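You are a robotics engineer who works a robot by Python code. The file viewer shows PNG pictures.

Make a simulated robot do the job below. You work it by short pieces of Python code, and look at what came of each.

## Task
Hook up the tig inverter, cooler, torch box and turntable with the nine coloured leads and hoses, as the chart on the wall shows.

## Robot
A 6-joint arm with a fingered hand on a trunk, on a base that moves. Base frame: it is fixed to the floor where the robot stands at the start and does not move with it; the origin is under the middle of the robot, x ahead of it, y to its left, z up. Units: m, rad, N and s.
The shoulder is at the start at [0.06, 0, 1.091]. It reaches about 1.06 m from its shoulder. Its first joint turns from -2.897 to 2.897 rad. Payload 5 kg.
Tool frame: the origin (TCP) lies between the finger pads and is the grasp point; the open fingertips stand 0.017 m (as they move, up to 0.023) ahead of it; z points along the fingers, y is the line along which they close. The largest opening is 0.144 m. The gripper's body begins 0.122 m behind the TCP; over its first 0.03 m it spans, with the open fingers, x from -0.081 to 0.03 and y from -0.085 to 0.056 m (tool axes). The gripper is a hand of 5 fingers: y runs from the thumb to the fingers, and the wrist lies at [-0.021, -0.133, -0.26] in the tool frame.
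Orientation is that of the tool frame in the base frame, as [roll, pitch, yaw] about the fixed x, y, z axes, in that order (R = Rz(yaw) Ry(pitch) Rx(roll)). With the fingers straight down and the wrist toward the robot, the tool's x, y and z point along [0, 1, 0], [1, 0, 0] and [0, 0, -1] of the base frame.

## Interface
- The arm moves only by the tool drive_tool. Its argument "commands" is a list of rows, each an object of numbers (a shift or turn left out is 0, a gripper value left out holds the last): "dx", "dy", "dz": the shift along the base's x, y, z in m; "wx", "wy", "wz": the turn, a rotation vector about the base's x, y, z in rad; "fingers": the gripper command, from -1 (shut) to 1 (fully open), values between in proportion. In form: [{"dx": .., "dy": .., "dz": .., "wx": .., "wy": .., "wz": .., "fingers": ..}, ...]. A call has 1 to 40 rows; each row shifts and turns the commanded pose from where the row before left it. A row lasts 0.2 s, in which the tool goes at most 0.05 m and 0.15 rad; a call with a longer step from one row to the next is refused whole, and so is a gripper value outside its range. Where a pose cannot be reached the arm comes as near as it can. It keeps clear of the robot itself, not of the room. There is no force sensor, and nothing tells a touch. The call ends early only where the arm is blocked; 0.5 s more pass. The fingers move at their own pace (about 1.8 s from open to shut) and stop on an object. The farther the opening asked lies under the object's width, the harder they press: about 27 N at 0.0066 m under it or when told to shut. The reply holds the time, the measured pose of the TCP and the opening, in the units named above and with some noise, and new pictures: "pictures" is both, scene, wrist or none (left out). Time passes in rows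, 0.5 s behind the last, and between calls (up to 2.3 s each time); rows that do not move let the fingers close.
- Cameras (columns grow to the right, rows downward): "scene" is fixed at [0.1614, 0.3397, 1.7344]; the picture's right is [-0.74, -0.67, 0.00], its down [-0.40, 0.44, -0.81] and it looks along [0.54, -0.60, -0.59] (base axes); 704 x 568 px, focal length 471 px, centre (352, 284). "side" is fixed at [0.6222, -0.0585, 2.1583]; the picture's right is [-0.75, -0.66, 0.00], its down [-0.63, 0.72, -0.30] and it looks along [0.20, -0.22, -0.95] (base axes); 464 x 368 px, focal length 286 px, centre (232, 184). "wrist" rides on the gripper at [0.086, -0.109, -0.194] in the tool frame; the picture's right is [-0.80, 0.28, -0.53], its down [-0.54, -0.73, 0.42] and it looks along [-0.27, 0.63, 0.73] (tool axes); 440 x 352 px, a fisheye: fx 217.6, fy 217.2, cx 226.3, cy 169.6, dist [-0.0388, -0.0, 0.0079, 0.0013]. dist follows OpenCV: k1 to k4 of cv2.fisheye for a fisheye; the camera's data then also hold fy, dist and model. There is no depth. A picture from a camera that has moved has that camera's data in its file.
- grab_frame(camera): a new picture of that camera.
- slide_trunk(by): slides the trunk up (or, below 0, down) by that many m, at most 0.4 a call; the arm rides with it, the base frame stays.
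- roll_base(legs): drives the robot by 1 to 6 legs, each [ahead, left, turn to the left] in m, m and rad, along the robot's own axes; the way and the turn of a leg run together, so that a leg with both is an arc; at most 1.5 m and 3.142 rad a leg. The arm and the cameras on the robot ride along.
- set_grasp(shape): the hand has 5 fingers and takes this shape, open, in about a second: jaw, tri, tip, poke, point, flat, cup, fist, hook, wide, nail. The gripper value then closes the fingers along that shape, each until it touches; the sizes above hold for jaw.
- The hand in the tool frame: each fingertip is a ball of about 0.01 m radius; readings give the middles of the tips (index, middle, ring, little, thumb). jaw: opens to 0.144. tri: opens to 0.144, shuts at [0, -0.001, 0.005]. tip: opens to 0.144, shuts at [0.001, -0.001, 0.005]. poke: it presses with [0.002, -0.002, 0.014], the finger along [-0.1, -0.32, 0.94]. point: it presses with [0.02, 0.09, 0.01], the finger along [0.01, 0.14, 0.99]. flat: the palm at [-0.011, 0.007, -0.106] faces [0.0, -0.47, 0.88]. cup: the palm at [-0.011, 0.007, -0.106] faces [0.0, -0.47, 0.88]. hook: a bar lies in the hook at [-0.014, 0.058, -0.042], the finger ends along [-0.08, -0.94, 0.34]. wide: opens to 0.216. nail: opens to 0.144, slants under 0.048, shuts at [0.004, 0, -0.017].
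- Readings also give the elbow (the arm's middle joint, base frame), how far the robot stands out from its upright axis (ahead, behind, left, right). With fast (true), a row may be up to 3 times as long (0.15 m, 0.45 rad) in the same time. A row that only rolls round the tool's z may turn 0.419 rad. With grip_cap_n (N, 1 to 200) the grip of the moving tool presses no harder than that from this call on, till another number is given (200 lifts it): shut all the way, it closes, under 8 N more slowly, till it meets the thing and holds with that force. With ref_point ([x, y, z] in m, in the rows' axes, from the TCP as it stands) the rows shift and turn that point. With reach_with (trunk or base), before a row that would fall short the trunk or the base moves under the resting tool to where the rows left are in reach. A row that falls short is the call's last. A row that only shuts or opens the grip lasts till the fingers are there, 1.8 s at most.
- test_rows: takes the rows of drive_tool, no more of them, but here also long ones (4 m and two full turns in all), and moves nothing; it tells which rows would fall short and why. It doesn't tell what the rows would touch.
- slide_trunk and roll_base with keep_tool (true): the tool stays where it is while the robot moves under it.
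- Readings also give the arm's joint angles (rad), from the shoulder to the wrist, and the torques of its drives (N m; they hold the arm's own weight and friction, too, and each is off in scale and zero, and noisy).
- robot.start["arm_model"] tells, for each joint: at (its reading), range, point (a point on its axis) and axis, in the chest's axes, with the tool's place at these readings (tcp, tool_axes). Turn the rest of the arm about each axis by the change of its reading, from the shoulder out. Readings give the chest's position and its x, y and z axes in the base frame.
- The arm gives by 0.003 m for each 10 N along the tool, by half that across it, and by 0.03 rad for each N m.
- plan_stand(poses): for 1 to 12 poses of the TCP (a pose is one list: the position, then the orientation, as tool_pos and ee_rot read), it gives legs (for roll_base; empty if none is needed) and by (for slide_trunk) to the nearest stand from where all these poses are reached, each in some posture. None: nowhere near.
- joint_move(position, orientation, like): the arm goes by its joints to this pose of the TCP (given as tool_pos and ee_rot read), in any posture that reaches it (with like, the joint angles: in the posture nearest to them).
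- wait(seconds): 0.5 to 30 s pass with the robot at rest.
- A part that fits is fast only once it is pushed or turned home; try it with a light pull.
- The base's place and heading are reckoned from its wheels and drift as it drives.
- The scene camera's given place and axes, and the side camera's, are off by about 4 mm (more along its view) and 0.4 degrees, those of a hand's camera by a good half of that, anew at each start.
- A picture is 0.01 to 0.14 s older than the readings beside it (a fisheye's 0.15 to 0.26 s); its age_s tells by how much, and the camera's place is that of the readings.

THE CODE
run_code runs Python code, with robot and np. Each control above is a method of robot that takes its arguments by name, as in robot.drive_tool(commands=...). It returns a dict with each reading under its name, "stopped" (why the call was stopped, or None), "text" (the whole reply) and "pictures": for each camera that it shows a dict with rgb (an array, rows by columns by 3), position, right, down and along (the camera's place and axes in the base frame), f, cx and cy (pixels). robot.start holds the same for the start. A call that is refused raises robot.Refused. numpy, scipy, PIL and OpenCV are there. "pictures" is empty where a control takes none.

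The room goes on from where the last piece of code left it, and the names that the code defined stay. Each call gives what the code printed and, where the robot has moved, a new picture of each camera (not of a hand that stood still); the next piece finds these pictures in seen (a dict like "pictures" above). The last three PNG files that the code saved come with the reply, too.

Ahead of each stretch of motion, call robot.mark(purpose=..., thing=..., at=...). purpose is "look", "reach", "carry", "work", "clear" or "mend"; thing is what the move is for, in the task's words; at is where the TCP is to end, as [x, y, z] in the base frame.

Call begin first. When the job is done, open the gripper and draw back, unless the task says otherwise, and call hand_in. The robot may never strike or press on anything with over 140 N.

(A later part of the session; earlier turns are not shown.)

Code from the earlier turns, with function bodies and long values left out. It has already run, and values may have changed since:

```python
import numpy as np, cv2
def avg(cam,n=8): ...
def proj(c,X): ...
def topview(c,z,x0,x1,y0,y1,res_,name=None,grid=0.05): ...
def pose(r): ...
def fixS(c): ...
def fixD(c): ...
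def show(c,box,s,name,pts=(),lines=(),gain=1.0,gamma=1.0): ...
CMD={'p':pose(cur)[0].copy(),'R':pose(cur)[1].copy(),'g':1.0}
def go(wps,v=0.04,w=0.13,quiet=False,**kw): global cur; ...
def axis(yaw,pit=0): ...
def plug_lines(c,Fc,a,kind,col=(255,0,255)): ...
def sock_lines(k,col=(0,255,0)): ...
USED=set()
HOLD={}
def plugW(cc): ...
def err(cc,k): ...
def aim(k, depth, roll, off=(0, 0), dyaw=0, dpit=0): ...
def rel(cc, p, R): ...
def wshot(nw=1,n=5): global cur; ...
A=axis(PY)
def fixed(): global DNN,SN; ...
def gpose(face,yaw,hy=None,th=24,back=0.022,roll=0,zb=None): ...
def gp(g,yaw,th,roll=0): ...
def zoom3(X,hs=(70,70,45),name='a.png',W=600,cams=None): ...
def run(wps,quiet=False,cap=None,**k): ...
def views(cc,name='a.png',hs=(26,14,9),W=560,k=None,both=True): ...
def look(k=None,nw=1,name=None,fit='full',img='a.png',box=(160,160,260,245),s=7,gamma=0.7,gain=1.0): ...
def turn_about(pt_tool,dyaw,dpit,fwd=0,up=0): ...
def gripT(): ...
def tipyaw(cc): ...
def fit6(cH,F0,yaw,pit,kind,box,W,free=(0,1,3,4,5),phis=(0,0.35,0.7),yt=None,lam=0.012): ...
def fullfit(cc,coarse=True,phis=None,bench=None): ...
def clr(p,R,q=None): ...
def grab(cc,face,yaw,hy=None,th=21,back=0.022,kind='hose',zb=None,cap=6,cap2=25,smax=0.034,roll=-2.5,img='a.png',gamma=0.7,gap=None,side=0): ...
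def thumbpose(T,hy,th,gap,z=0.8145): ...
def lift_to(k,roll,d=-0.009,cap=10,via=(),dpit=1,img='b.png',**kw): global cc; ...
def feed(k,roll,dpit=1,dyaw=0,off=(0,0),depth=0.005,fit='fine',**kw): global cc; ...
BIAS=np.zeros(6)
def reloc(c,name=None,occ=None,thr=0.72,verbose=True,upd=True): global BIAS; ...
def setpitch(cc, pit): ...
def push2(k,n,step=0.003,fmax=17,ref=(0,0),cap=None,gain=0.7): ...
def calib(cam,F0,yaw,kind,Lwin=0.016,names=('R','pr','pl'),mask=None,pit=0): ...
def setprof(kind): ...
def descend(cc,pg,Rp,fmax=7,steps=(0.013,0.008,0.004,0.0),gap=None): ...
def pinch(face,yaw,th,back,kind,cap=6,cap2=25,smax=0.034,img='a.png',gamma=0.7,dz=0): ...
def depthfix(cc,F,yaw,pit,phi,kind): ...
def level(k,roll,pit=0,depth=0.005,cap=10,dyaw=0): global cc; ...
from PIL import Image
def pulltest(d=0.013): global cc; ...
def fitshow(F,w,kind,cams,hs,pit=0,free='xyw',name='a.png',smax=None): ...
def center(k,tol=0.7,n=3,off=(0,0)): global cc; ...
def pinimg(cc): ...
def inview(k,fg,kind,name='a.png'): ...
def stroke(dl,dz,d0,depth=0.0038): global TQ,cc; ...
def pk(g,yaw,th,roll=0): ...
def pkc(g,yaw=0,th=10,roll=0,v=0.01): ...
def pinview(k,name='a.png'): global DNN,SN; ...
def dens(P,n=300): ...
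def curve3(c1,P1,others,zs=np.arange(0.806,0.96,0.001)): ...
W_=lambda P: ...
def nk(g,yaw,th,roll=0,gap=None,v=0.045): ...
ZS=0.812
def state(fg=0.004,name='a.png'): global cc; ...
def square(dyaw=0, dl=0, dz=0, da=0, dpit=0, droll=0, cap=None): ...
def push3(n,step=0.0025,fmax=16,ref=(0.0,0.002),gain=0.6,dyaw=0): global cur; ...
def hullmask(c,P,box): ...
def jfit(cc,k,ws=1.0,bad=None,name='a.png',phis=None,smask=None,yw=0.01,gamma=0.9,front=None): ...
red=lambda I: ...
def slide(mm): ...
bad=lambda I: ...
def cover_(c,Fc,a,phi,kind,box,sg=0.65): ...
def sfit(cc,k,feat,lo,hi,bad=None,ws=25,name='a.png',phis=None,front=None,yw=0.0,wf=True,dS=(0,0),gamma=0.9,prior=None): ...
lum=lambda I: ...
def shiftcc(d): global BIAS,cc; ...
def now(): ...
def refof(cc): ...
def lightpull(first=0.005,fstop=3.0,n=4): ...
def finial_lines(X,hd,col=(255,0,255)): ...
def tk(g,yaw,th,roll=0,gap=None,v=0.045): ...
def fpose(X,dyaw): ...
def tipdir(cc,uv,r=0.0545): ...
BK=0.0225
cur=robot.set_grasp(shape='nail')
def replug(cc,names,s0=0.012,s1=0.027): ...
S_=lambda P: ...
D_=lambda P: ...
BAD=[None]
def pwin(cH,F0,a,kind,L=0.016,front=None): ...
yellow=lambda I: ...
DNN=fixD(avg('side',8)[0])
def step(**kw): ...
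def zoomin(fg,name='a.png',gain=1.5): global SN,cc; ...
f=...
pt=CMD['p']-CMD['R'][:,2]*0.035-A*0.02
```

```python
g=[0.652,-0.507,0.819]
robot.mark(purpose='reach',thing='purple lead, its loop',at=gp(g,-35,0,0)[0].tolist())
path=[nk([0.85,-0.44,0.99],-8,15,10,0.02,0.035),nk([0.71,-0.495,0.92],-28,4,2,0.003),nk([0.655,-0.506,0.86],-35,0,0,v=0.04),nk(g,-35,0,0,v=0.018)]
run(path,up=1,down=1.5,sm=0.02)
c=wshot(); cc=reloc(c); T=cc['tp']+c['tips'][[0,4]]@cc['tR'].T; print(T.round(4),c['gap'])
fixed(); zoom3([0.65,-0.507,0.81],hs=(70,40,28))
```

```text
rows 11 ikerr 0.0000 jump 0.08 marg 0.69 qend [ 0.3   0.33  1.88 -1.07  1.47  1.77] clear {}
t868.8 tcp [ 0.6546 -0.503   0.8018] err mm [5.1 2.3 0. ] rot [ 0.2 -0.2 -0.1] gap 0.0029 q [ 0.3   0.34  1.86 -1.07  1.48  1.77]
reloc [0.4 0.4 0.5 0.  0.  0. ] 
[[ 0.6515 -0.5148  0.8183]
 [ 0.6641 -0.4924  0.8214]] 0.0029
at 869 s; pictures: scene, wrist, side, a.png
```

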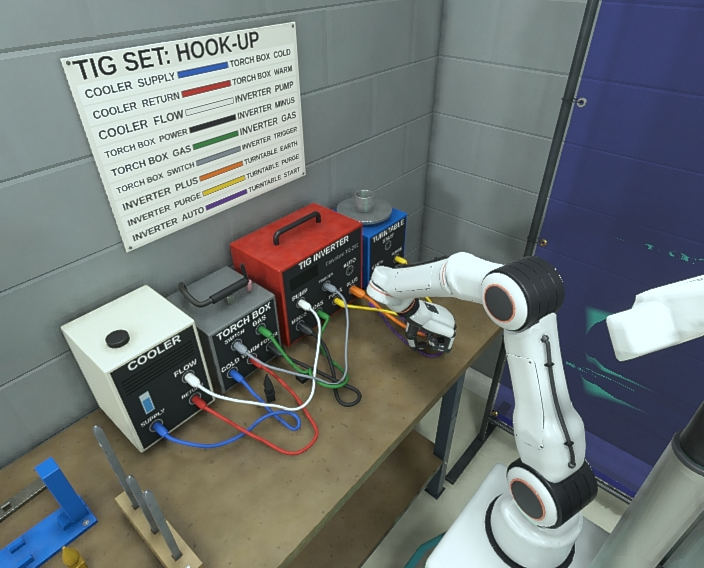

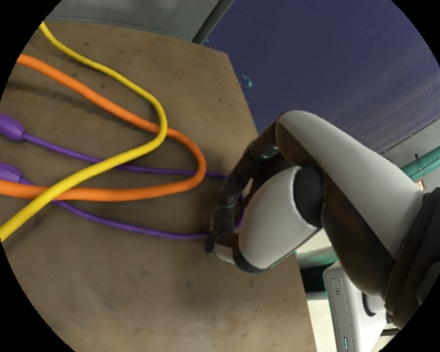

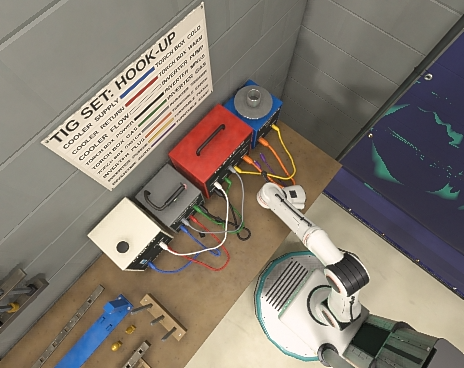

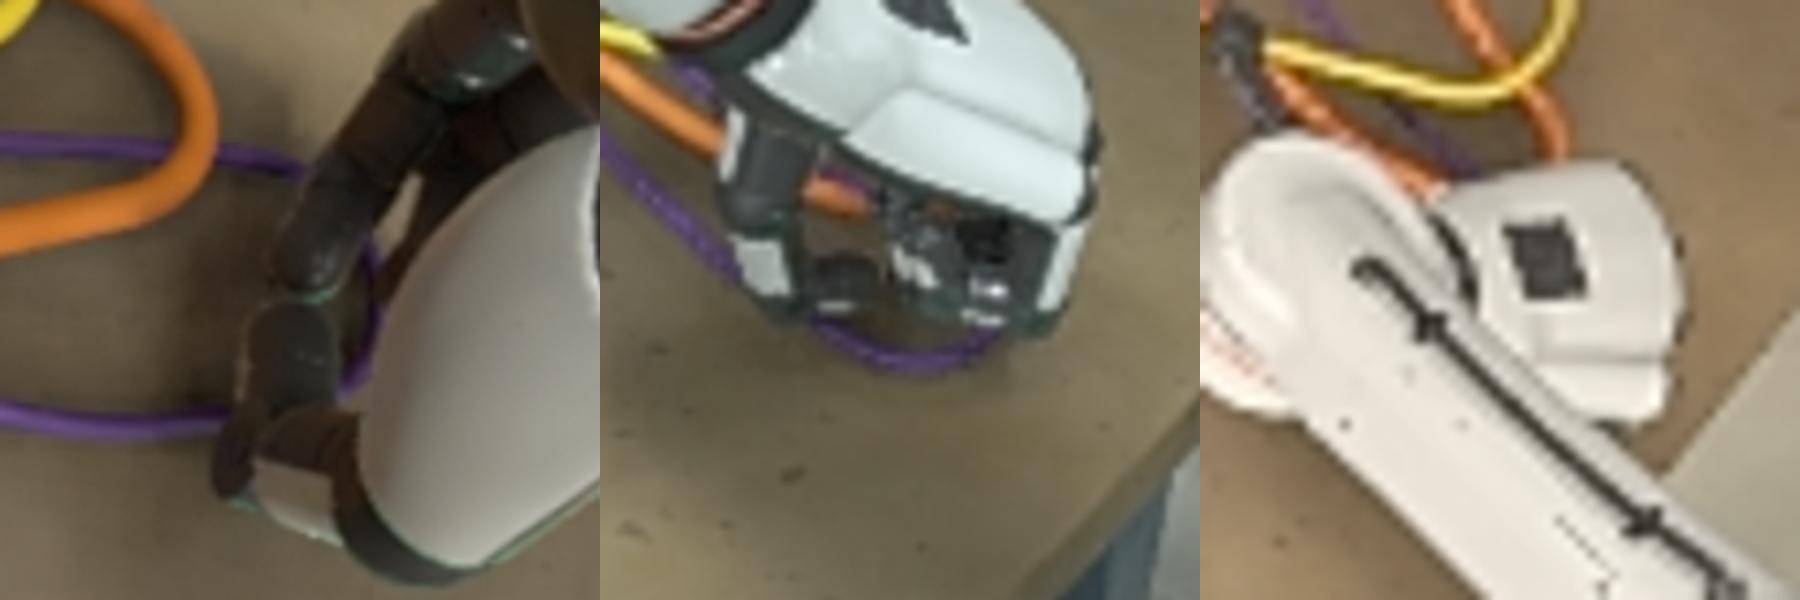

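```python
robot.mark(purpose='work',thing='purple lead, drawn out from under the orange and yellow leads',at=gp([0.532,-0.255,0.8124],-50,-8,-6)[0].tolist())
path=[nk([0.644,-0.506,0.8124],-37,0,-6,v=0.005),nk([0.615,-0.47,0.8124],-42,-1,-6,v=0.016),nk([0.575,-0.37,0.8124],-48,-4,-6,v=0.02),nk([0.532,-0.255,0.8124],-52,-8,-6,v=0.02)]
run(path,up=0.5,down=1,sm=0.004)
c=wshot(); cc=reloc(c); T=cc['tp']+c['tips'][[0,4]]@cc['tR'].T; print(T.round(4))
fixed(); b=topview(DNN,0.8065,0.45,0.98,-0.8,-0.1,0.0005,'a.png'); show(c,(0,0,440,352),3,'b.png',gamma=0.8);
```

```text
rows 18 ikerr 0.0000 jump 0.05 marg 0.47 qend [-0.15  0.22  2.09 -0.84  1.9   2.08] clear {}
t873.3 tcp [ 0.5316 -0.2506  0.7978] err mm [4.3 1.2 1.9] rot [-0.3 -0.3 -0.2] gap 0.0032 q [-0.16  0.22  2.08 -0.85  1.91  2.08]
reloc [0.4 0.4 0.5 0.  0.  0. ] 
[[ 0.5277 -0.262   0.8139]
 [ 0.5474 -0.2452  0.8131]]
at 874 s; pictures: scene, wrist, side, a.png, b.png
```

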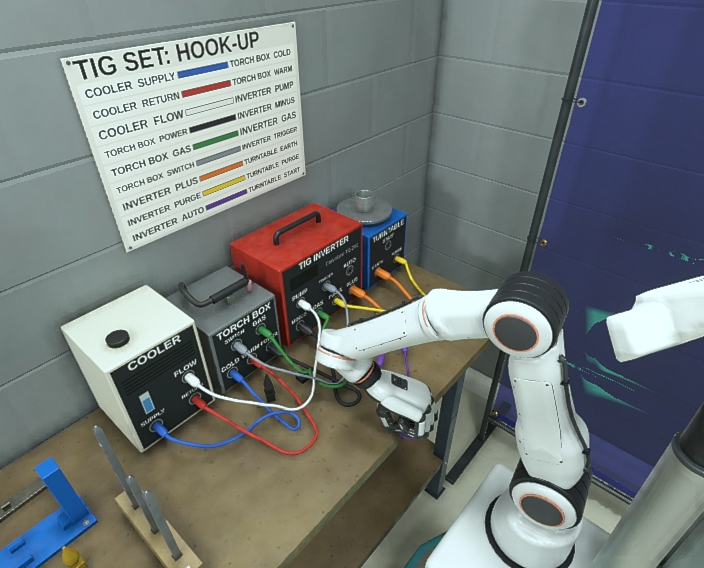

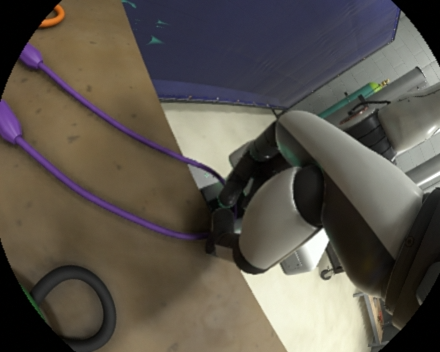

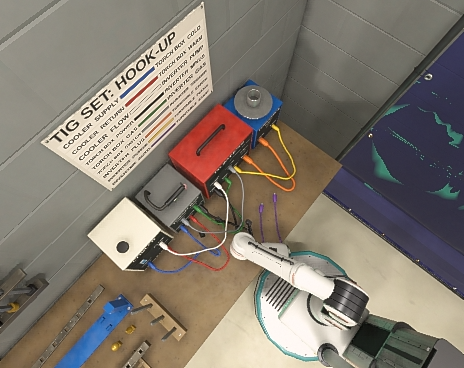

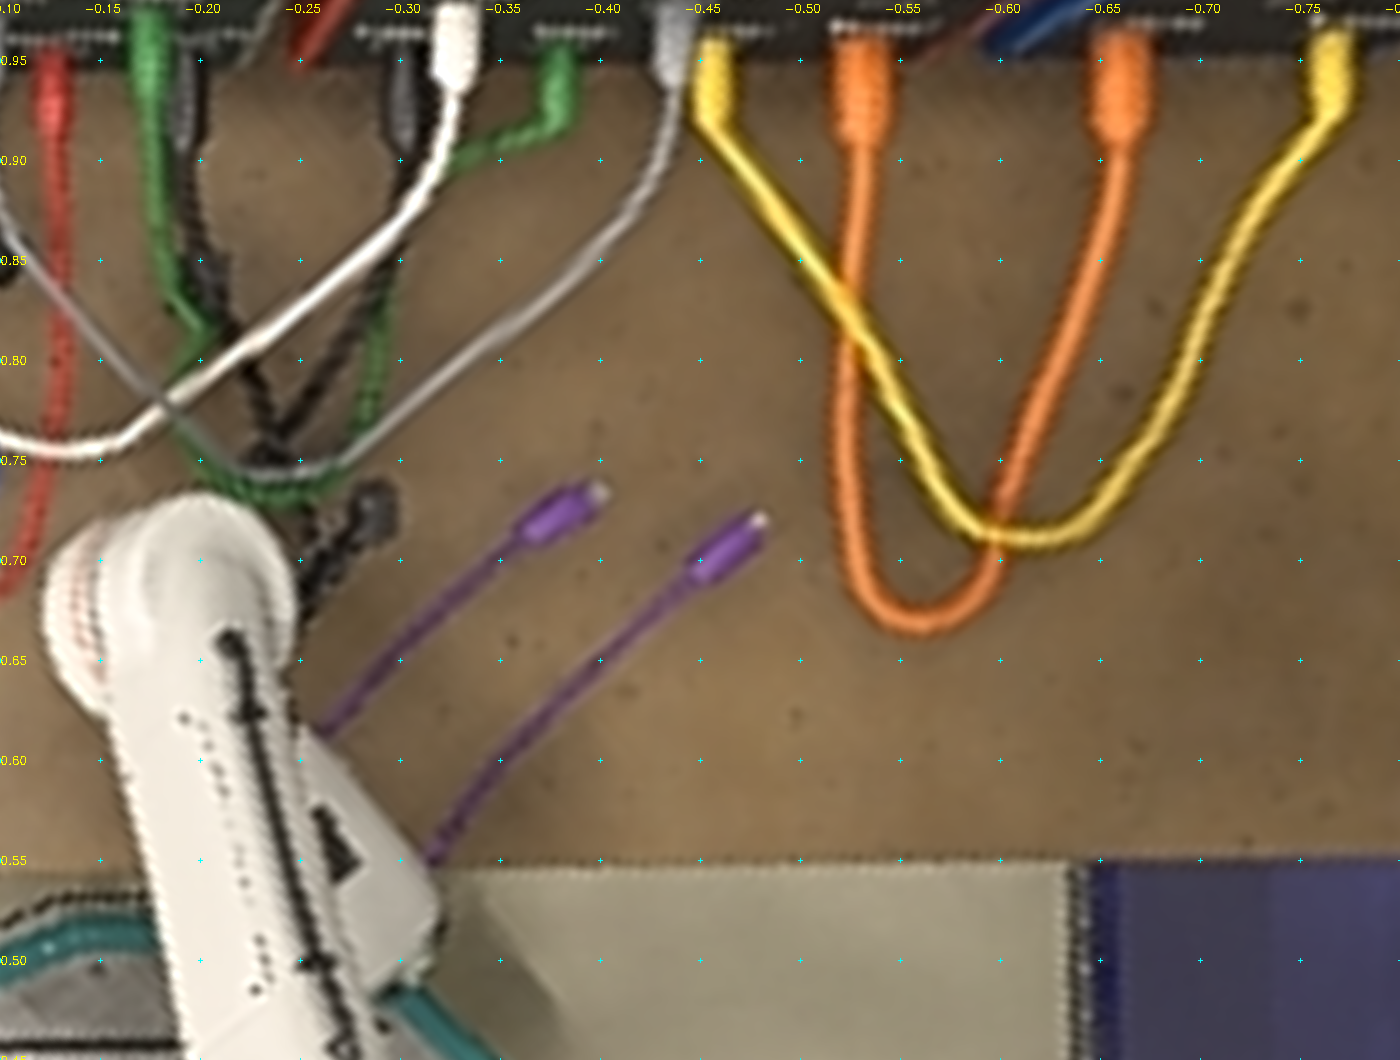

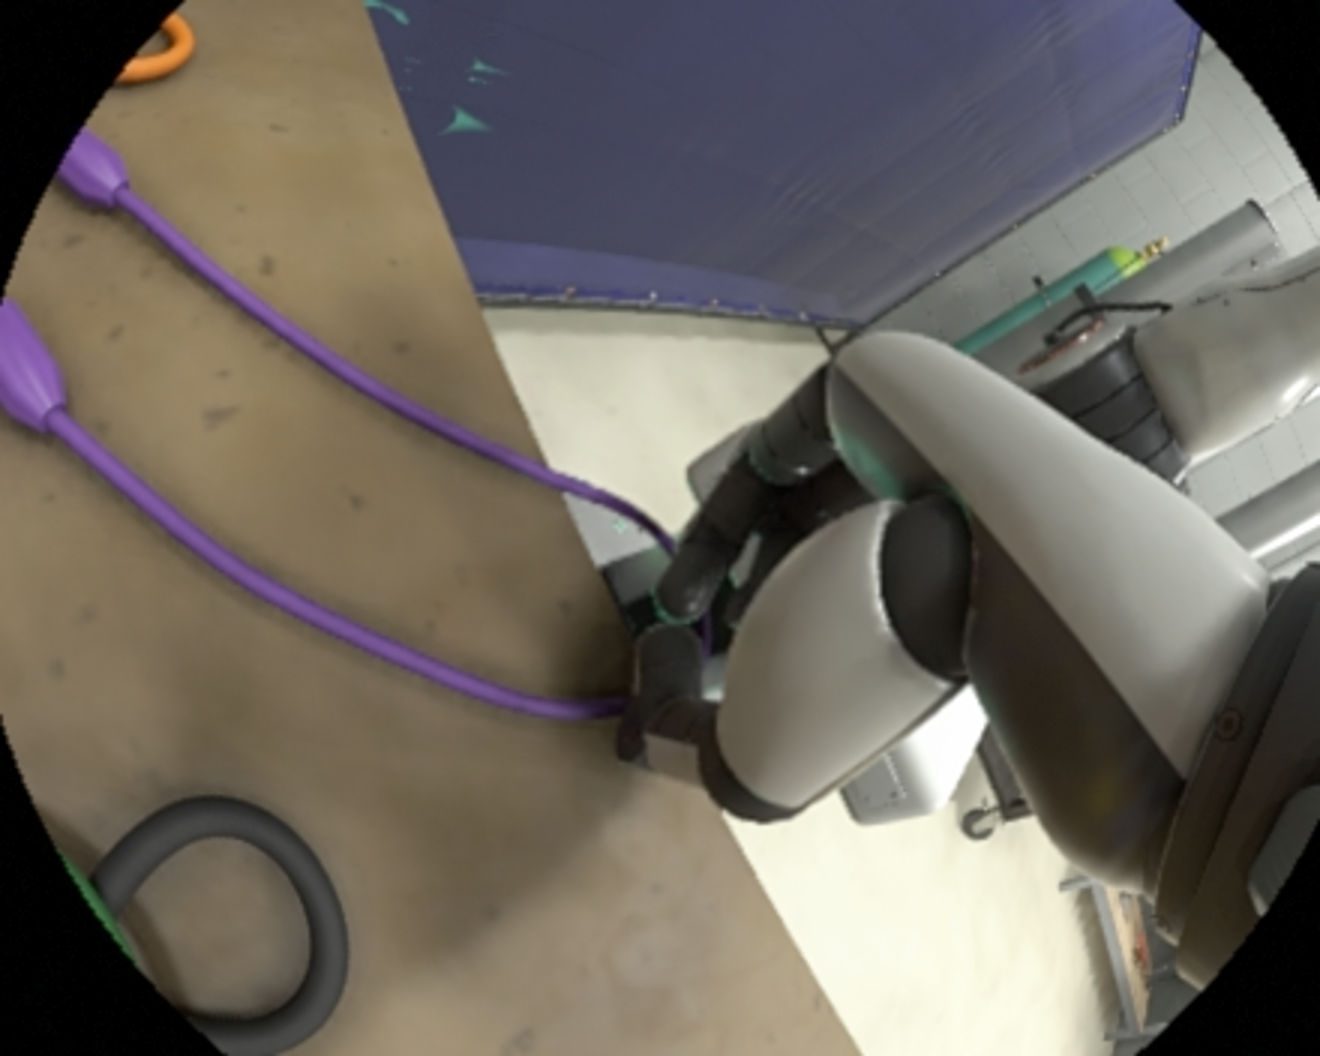

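```python
f=fitshow([0.716,-0.475,ZS],-52,'signal',(DNN,),(12,),name='b.png'); F2,w2=f[0].copy(),f[1]; TH=24; HY=w2-4
pg,Rp=gpose(F2,w2,HY,TH,BK,-2.5,0.8116); pg=pg-0.002*axis(HY+90)
robot.mark(purpose='reach',thing='purple plug',at=pg.tolist())
path=[nk([0.536,-0.26,0.836],-52,-7,-6,v=0.02),nk([0.59,-0.32,0.885],-53,4,-4,0.015),(pg+[-0.018,0.022,0.06],Rp,0.032,0.045),(pg+[0,0,0.022],Rp,0.032,0.025)]
run(path,up=1,down=1.5,sm=0.015)
c=wshot(); cc=reloc(c); f=fitshow(F2,w2,'signal',(cc,),(35,),name='a.png'); print(c['gap'])
```

```text
(array([ 0.7155, -0.4739,  0.812 ]), np.float64(-47.594318832634904), 0.0, np.float64(5.773272155606167))
rows 10 ikerr 0.0000 jump 0.10 marg 0.48 qend [ 0.08  0.38  1.87 -1.23  1.57  2.43] clear {}
t876.3 tcp [ 0.7025 -0.4598  0.8173] err mm [1.7 2.5 0.6] rot [ 0.1 -0.2 -0.2] gap 0.028 q [ 0.08  0.38  1.86 -1.22  1.58  2.43]
reloc [0.4 0.4 0.5 0.  0.  0. ] 
(array([ 0.7152, -0.4747,  0.812 ]), np.float64(-49.174234611774594), 0.0, np.float64(4.073446507009348))
0.028
at 877 s; pictures: scene, wrist, side, b.png, a.png
```

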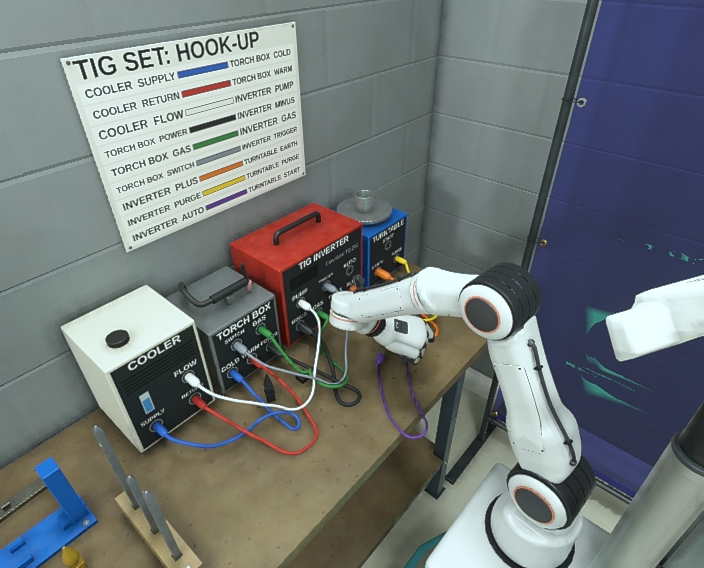

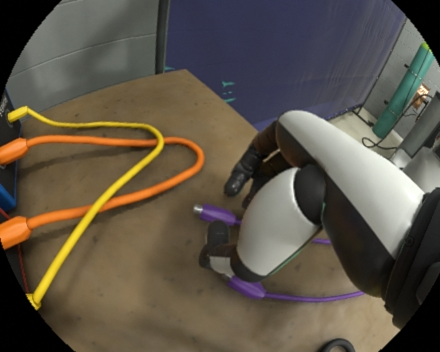

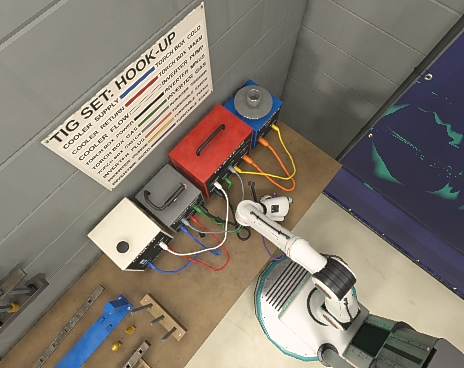

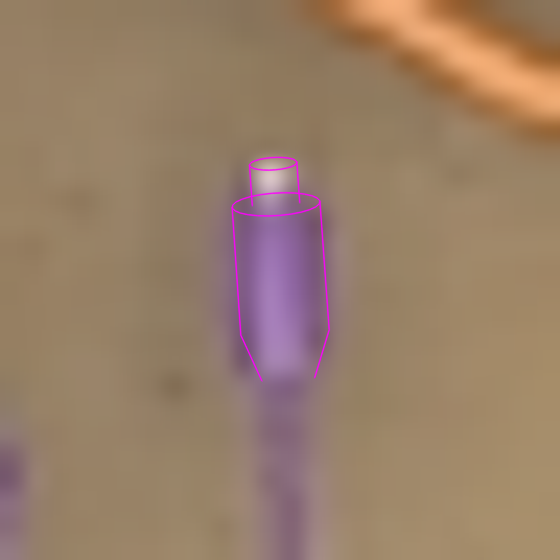

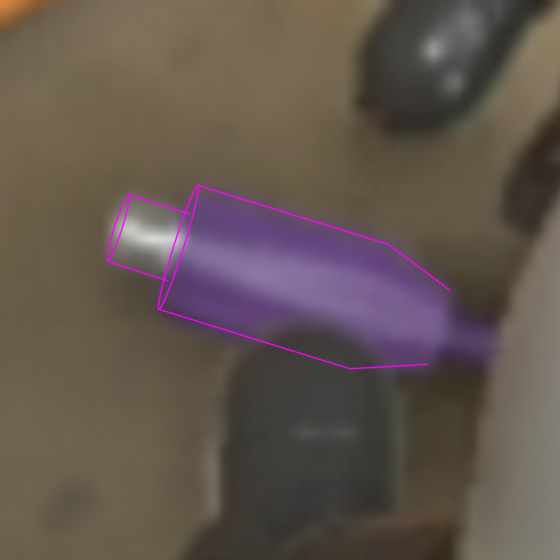

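```python
F2,w2=f[0].copy(),-49.0; HY=-53
pg,Rp=gpose(F2,w2,HY,TH,BK,-2.5,0.8116); pg=pg-0.0015*axis(HY+90)
descend(cc,pg,Rp,steps=(0.007,0.002,0.0),fmax=3)
tp,tR=pose(cur); T=tp+BIAS[:3]/0.85+np.array(cur['fingertips'])[[0,4]]@tR.T; d=T.mean(0)-F2; print(T.round(4),d@axis(w2),d@axis(w2+90))
if T[:,2].mean()<0.8138 and abs(d@axis(w2)+BK)<0.0025: cc=pinch(F2,w2,TH,BK,'signal',cap=6,cap2=22,smax=0.03,gamma=0.8)
```

```text
[-0.3 -1.1  1.4] [0.8194 0.8179]
[0.6 0.9 0.4] [0.8144 0.8129]
[-0.   1.1  4.1] [0.8128 0.8123]
[[ 0.6788 -0.4761  0.8134]
 [ 0.722  -0.4435  0.8129]] -0.02099260288512593 -0.0013606561801016751
gap 0.0116 0.0109 tips z [0.8116 0.8124]
bench: dz bias 1.8 dyaw 0.7
bench: dz bias 2.1 dyaw 1.2
fit 1.84 F [16.2  3.9 17.8] yaw 4.0 (tips 2.8) pit 0.2 phi 46 contact [7.5 7.5] back 19.4 sink 0.0
at 882 s; pictures: scene, wrist, side, a.png
```

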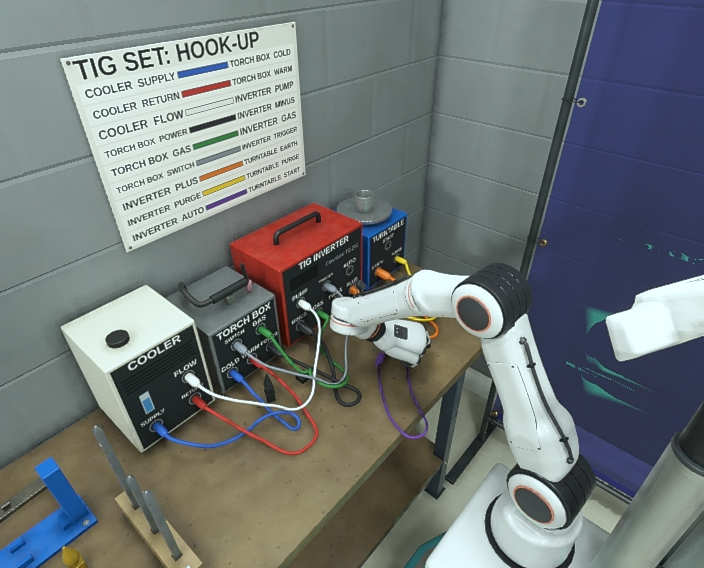

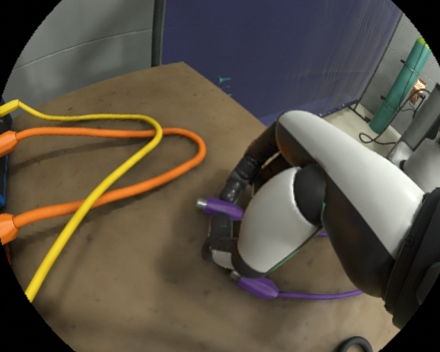

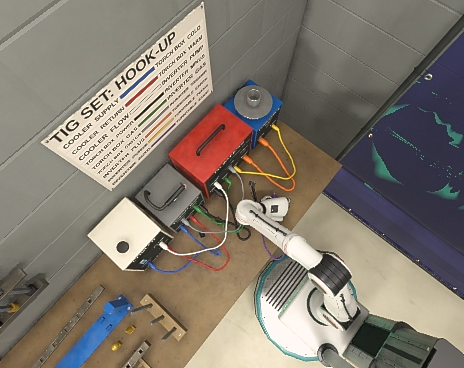

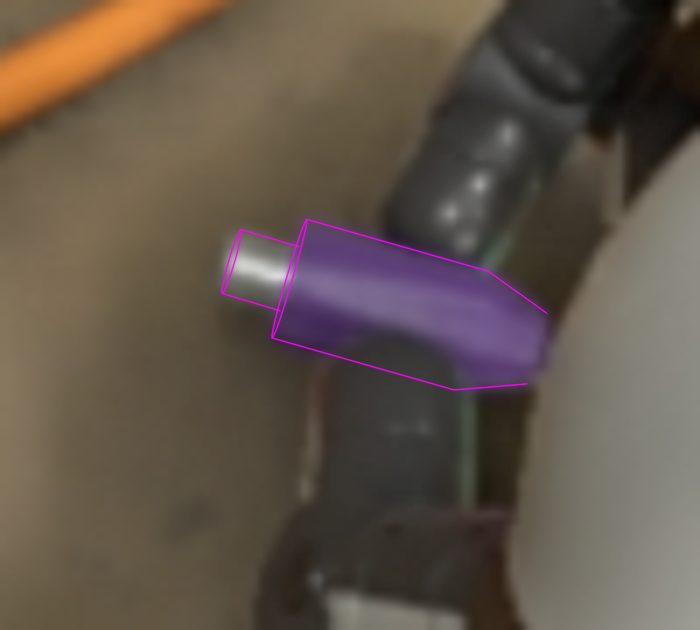

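```python
HOLD.update(zb=0.0028,dyaw=1); k='START'; ROLL=22
HB=dict(HOLD); PI0=pinimg(cc); slide(-1.4); cB=cc
via=[nk([0.705,-0.468,0.88],-48,24,1,-1,0.03),nk([0.735,-0.54,0.975],-33,24,9,-1),nk([0.80,-0.655,0.98],-12,23,16,-1,0.04),nk([0.865,-0.687,0.955],-4,22,19,-1,0.03)]
BAD[0]=lambda I:(I[...,1]-I[...,2]>38)
lift_to(k,ROLL,d=-0.009,cap=14,via=via,dpit=-1,zo=0.003,thing='purple plug to START',fit='fine',gamma=0.8)
print(PI0,pinimg(cc)); SN=fixS(avg('scene',14)[0]); DNN=fixD(avg('side',6)[0]); views(cc,k=k); replug(cc,['EARTH','PLUS','TPURGE','IPURGE'],0.01,0.024); print(np.round((pose(cur)[0]-CMD['p'])*1e3,1))
```

```text
rings 0 corr [0.4 0.4 0.5] gap 0.0108 fit 1.78 F [17.2  1.7 14. ] yaw 1.2 (tips -0.2) pit 3.1 phi 37 contact [8.3 8.3] back 20.1 sink 4.2
START tip depth -7.6 left -1.5 up -2.5 mm | yaw -3.5 pit 0.7 | face gap 16.3
(array([198.104, 202.361]), array([206.3612, 204.8186])) (array([197.8803, 201.5485]), array([205.8097, 204.4967]))
EARTH 1.0 (11.8) | PLUS -0.9 (12.9) | TPURGE 2.0 (14.0) | IPURGE 4.0 (3.1) | 
[ 2.6  1.3 -0.4]
at 886 s; pictures: scene, wrist, side, b.png, a.png
```

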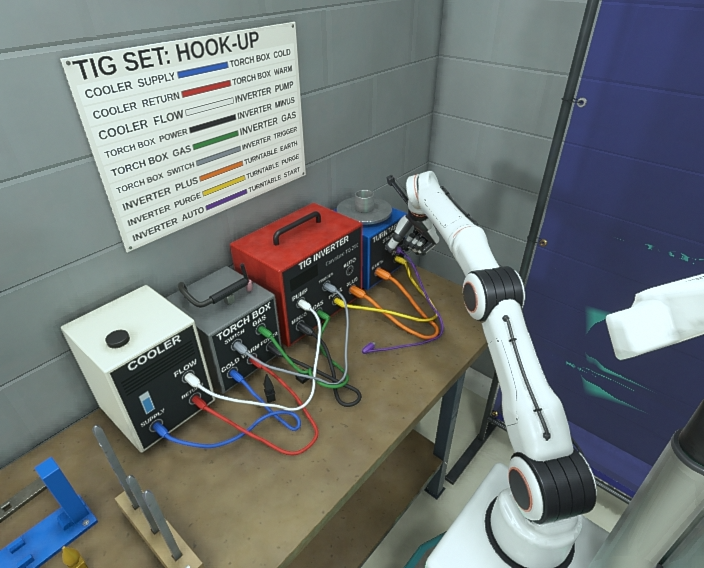

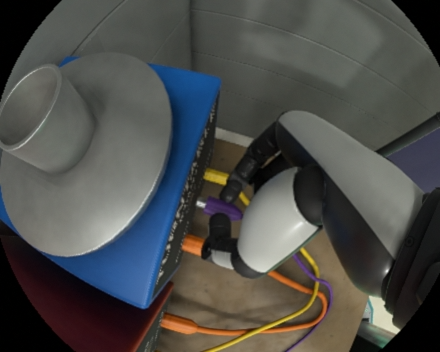

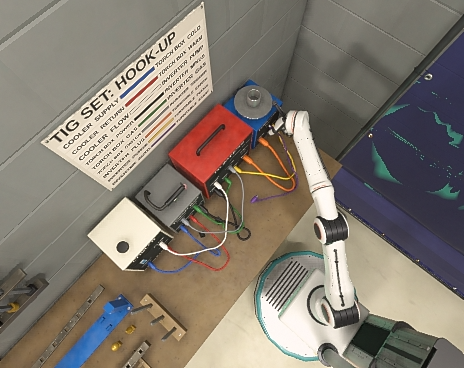

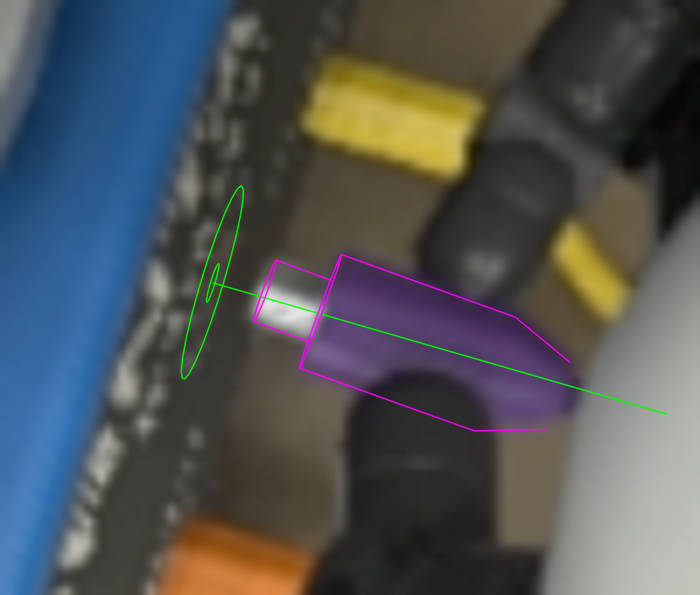

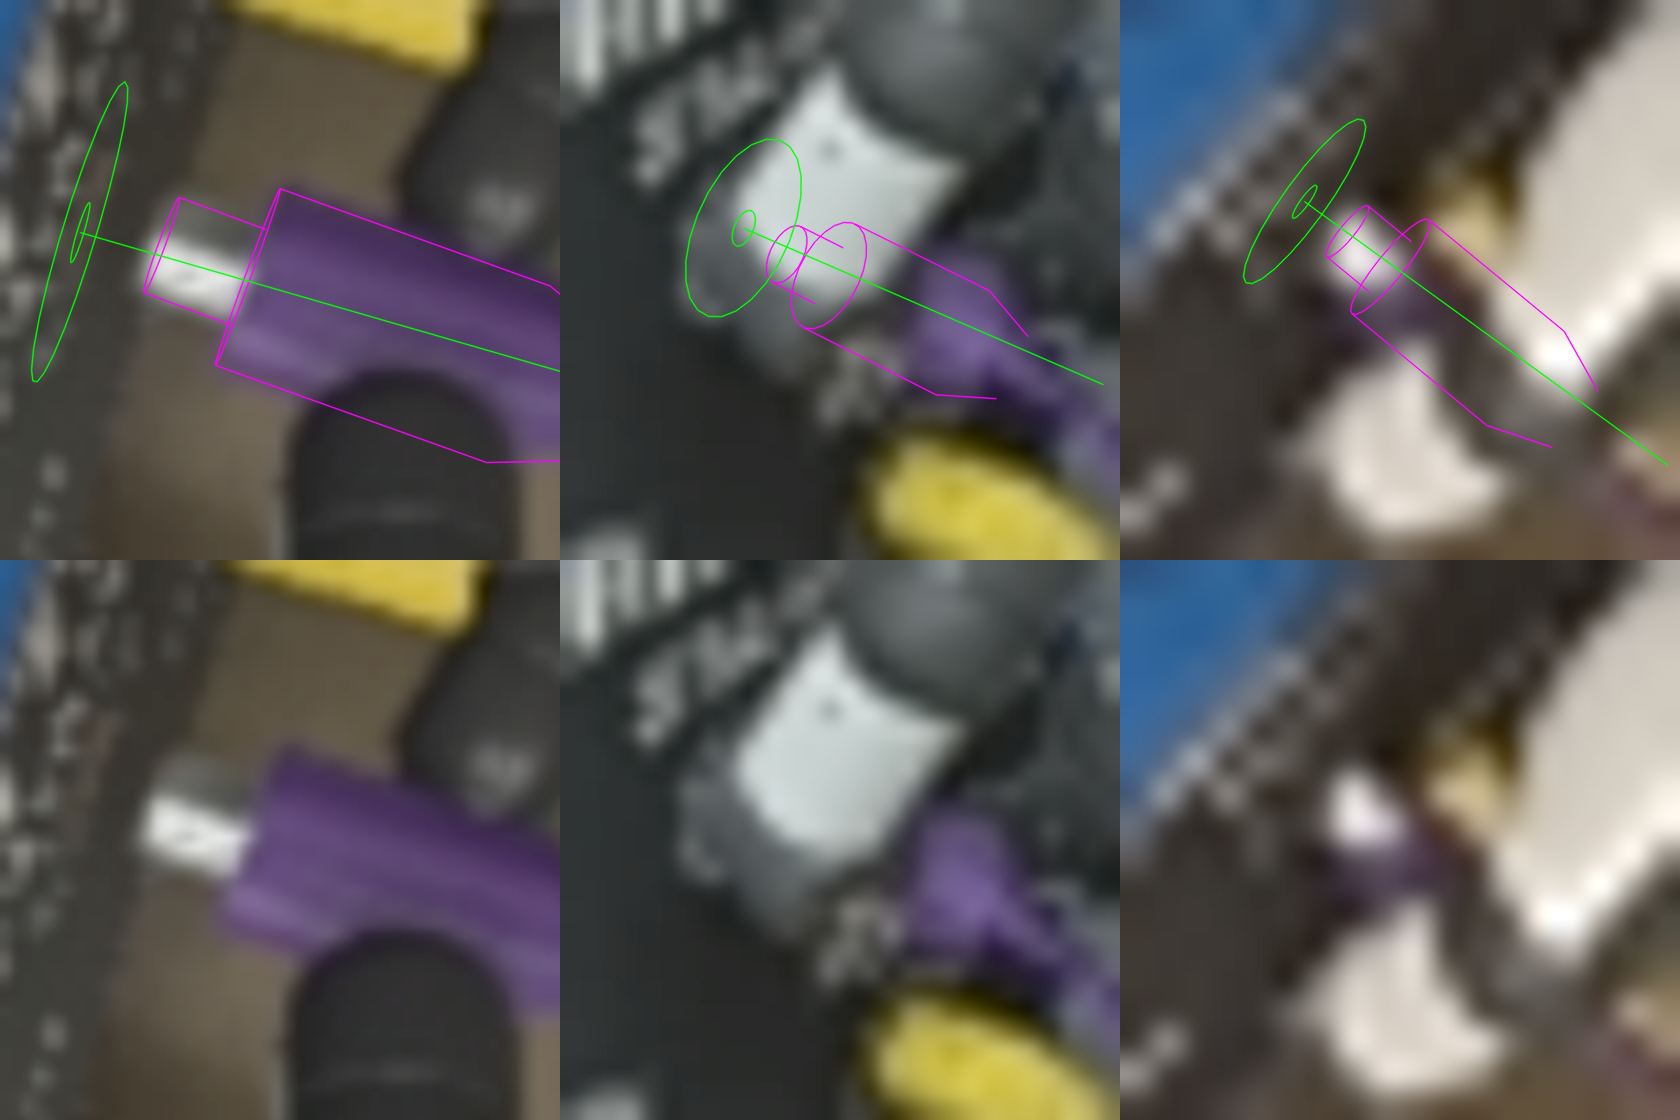

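```python
import inspect
print(BAD)
cc=look(k,nw=3,fit=None)
print(CMD['p'],CMD['g'])
```

```text
[<function <lambda> at 0x7fa2ac8d99e0>]
rings 0 corr [0.4 0.4 0.5] gap 0.0108 START tip depth -7.6 left -1.5 up -2.5 mm | yaw -3.5 pit 0.7 | face gap 16.4
[ 0.9125 -0.6864  0.9213] -1.0
at 888 s; pictures: scene, wrist, side, a.png
```

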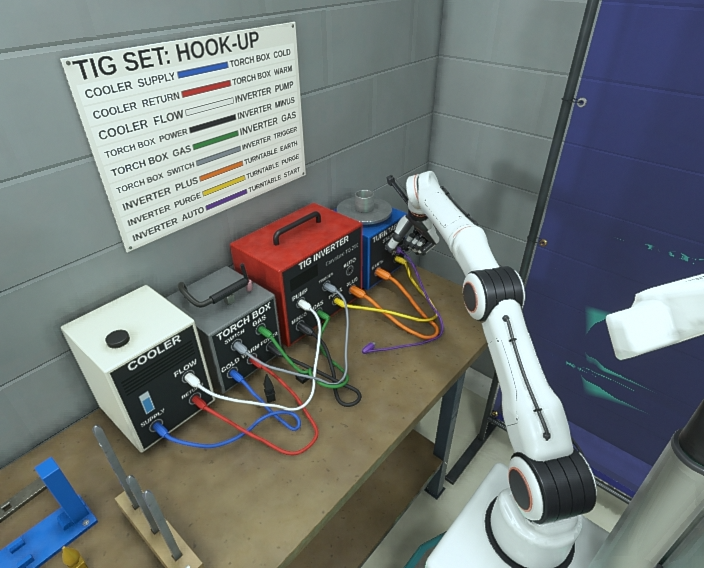

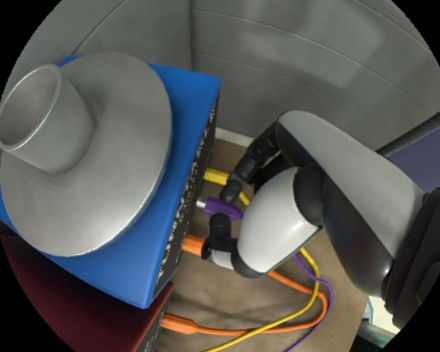

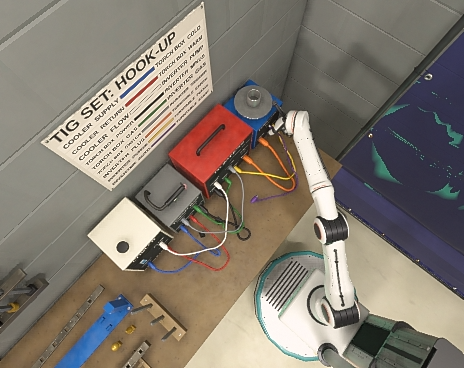

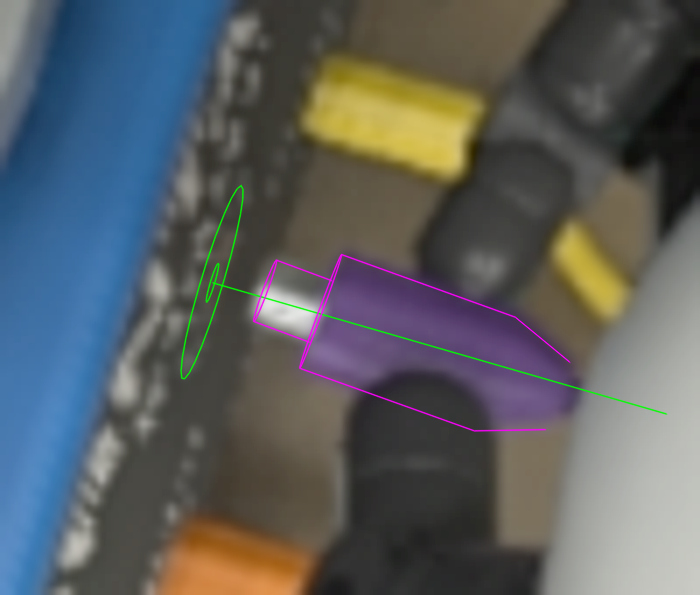

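```python
slide(2.0); shiftcc([0,0.001,0]); err(cc,k)
SN=fixS(avg('scene',16)[0]); DNN=fixD(avg('side',8)[0])
Fw,Aw=plugW(cc); ims=[]
for ov in (0,1):
    r=[]
    for cam,h in ((cc,30),(SN,15),(DNN,10)):
        u=proj(cam,Fw-Aw*0.012); r.append(show(cam,(u[0]-h,u[1]-h,u[0]+h,u[1]+h),500/(2*h)+0.1,None,lines=(plug_lines(cam,Fw,Aw,'signal')+sock_lines(k)) if ov else [],gamma=0.8,gain=1.3)[:500,:500])
    ims.append(np.hstack(r))
Image.fromarray(np.vstack(ims)).save('a.png')
```

```text
START tip depth -7.7 left -0.2 up -0.2 mm | yaw -3.5 pit 0.7 | face gap 16.4
at 888 s; pictures: a.png
```

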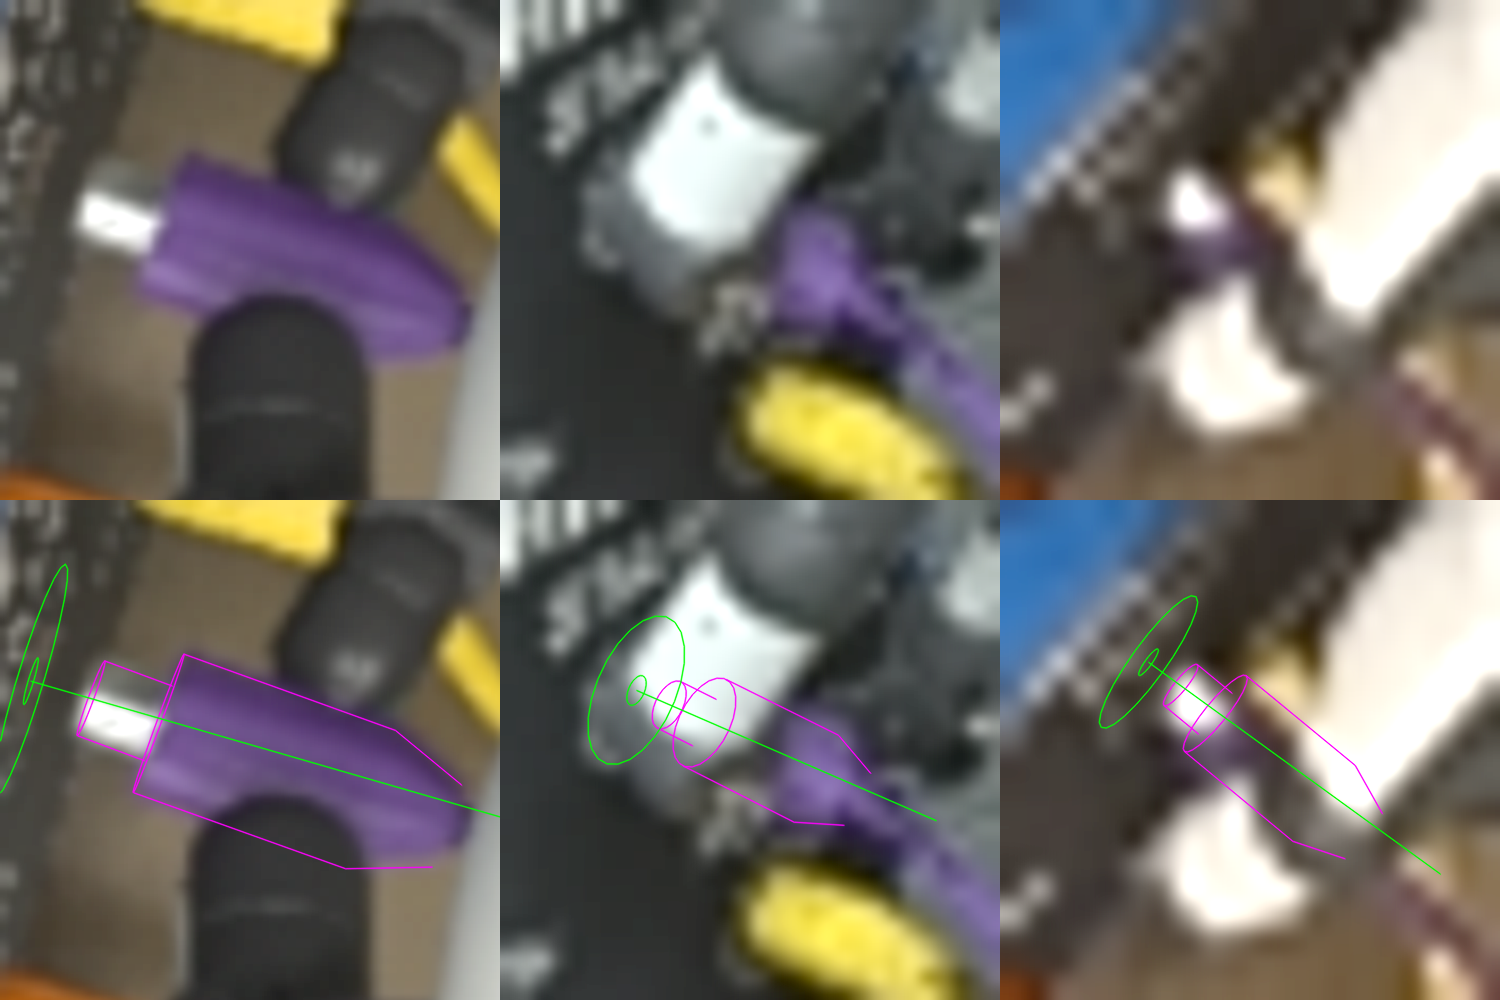

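```python
robot.mark(purpose='carry',thing='purple plug to START',at=(CMD['p']+A*0.002).tolist())
go([rel(cc,*aim(k,-0.0055,ROLL,(0.0005,0.0002),-0.7,0.3))+(None,0.003)],w=0.05)
cc=look(k,nw=3,fit=None); replug(cc,['EARTH','TPURGE'])
SN=fixS(avg('scene',12)[0]); DNN=fixD(avg('side',8)[0]); views(cc,'a.png',hs=(30,15,10),W=500,k=k)
```

```text
t888.8 tcp [ 0.9169 -0.6856  0.9215] err mm [ 2.5  1.3 -0.5] rot [ 0.3  0.  -0.3] gap 0.0108 q [ 0.62  0.9   0.64 -0.48  1.42  0.76]
rings 0 corr [0.4 1.4 0.5] gap 0.0108 START tip depth -5.9 left 0.3 up 0.1 mm | yaw -0.9 pit 0.3 | face gap 14.7
EARTH -0.4 (11.4) | TPURGE 0.7 (13.9) |
at 890 s; pictures: scene, wrist, side, a.png
```

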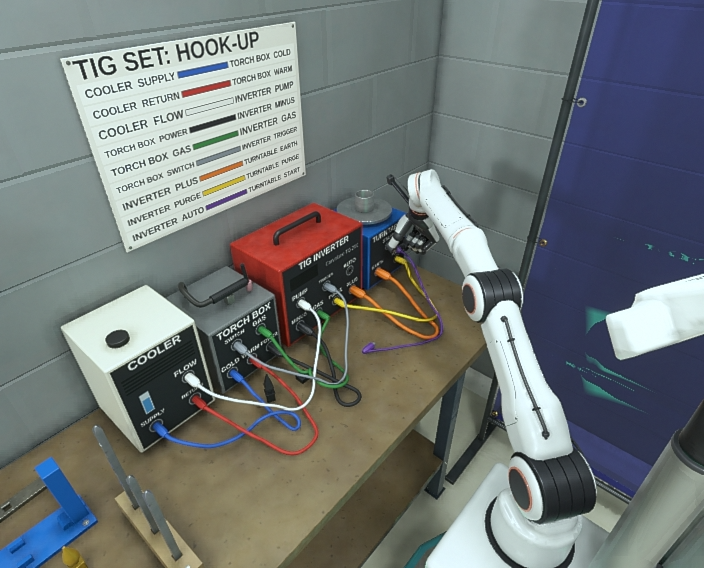

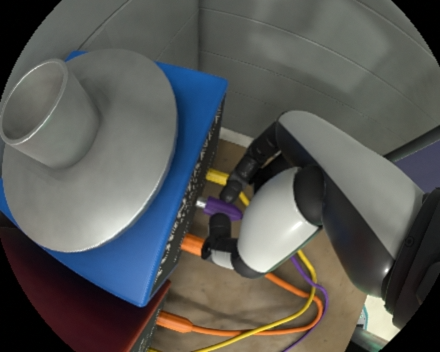

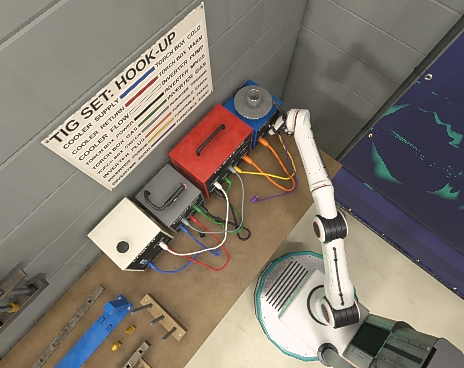

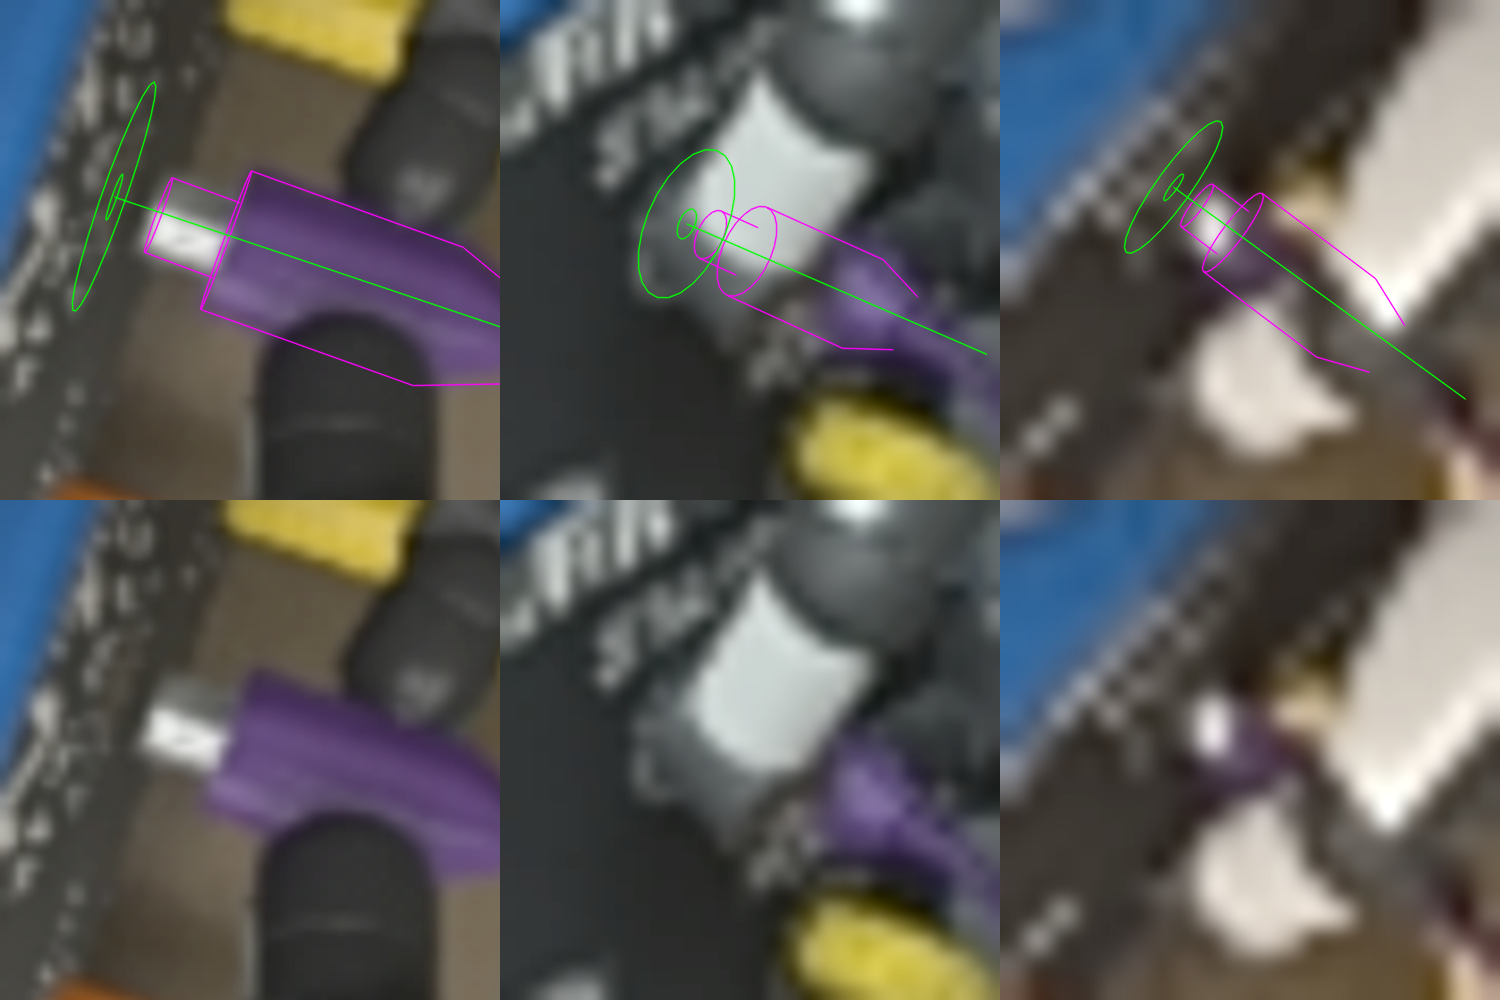

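```python
stroke(0.0005,0.0,-0.0059,0.0035)
SN=fixS(avg('scene',8)[0]); DNN=fixD(avg('side',6)[0]); views(cc,'b.png',hs=(30,15,10),W=500,k=k)
```

```text
rings 0 corr [0.4 1.4 0.5] gap 0.0078 START tip depth 1.9 left 0.3 up 0.6 mm | yaw -0.9 pit 0.3 | face gap 6.9
[-2.5  0.7 -0.5]
at 893 s; pictures: scene, wrist, side, a.png, b.png
```

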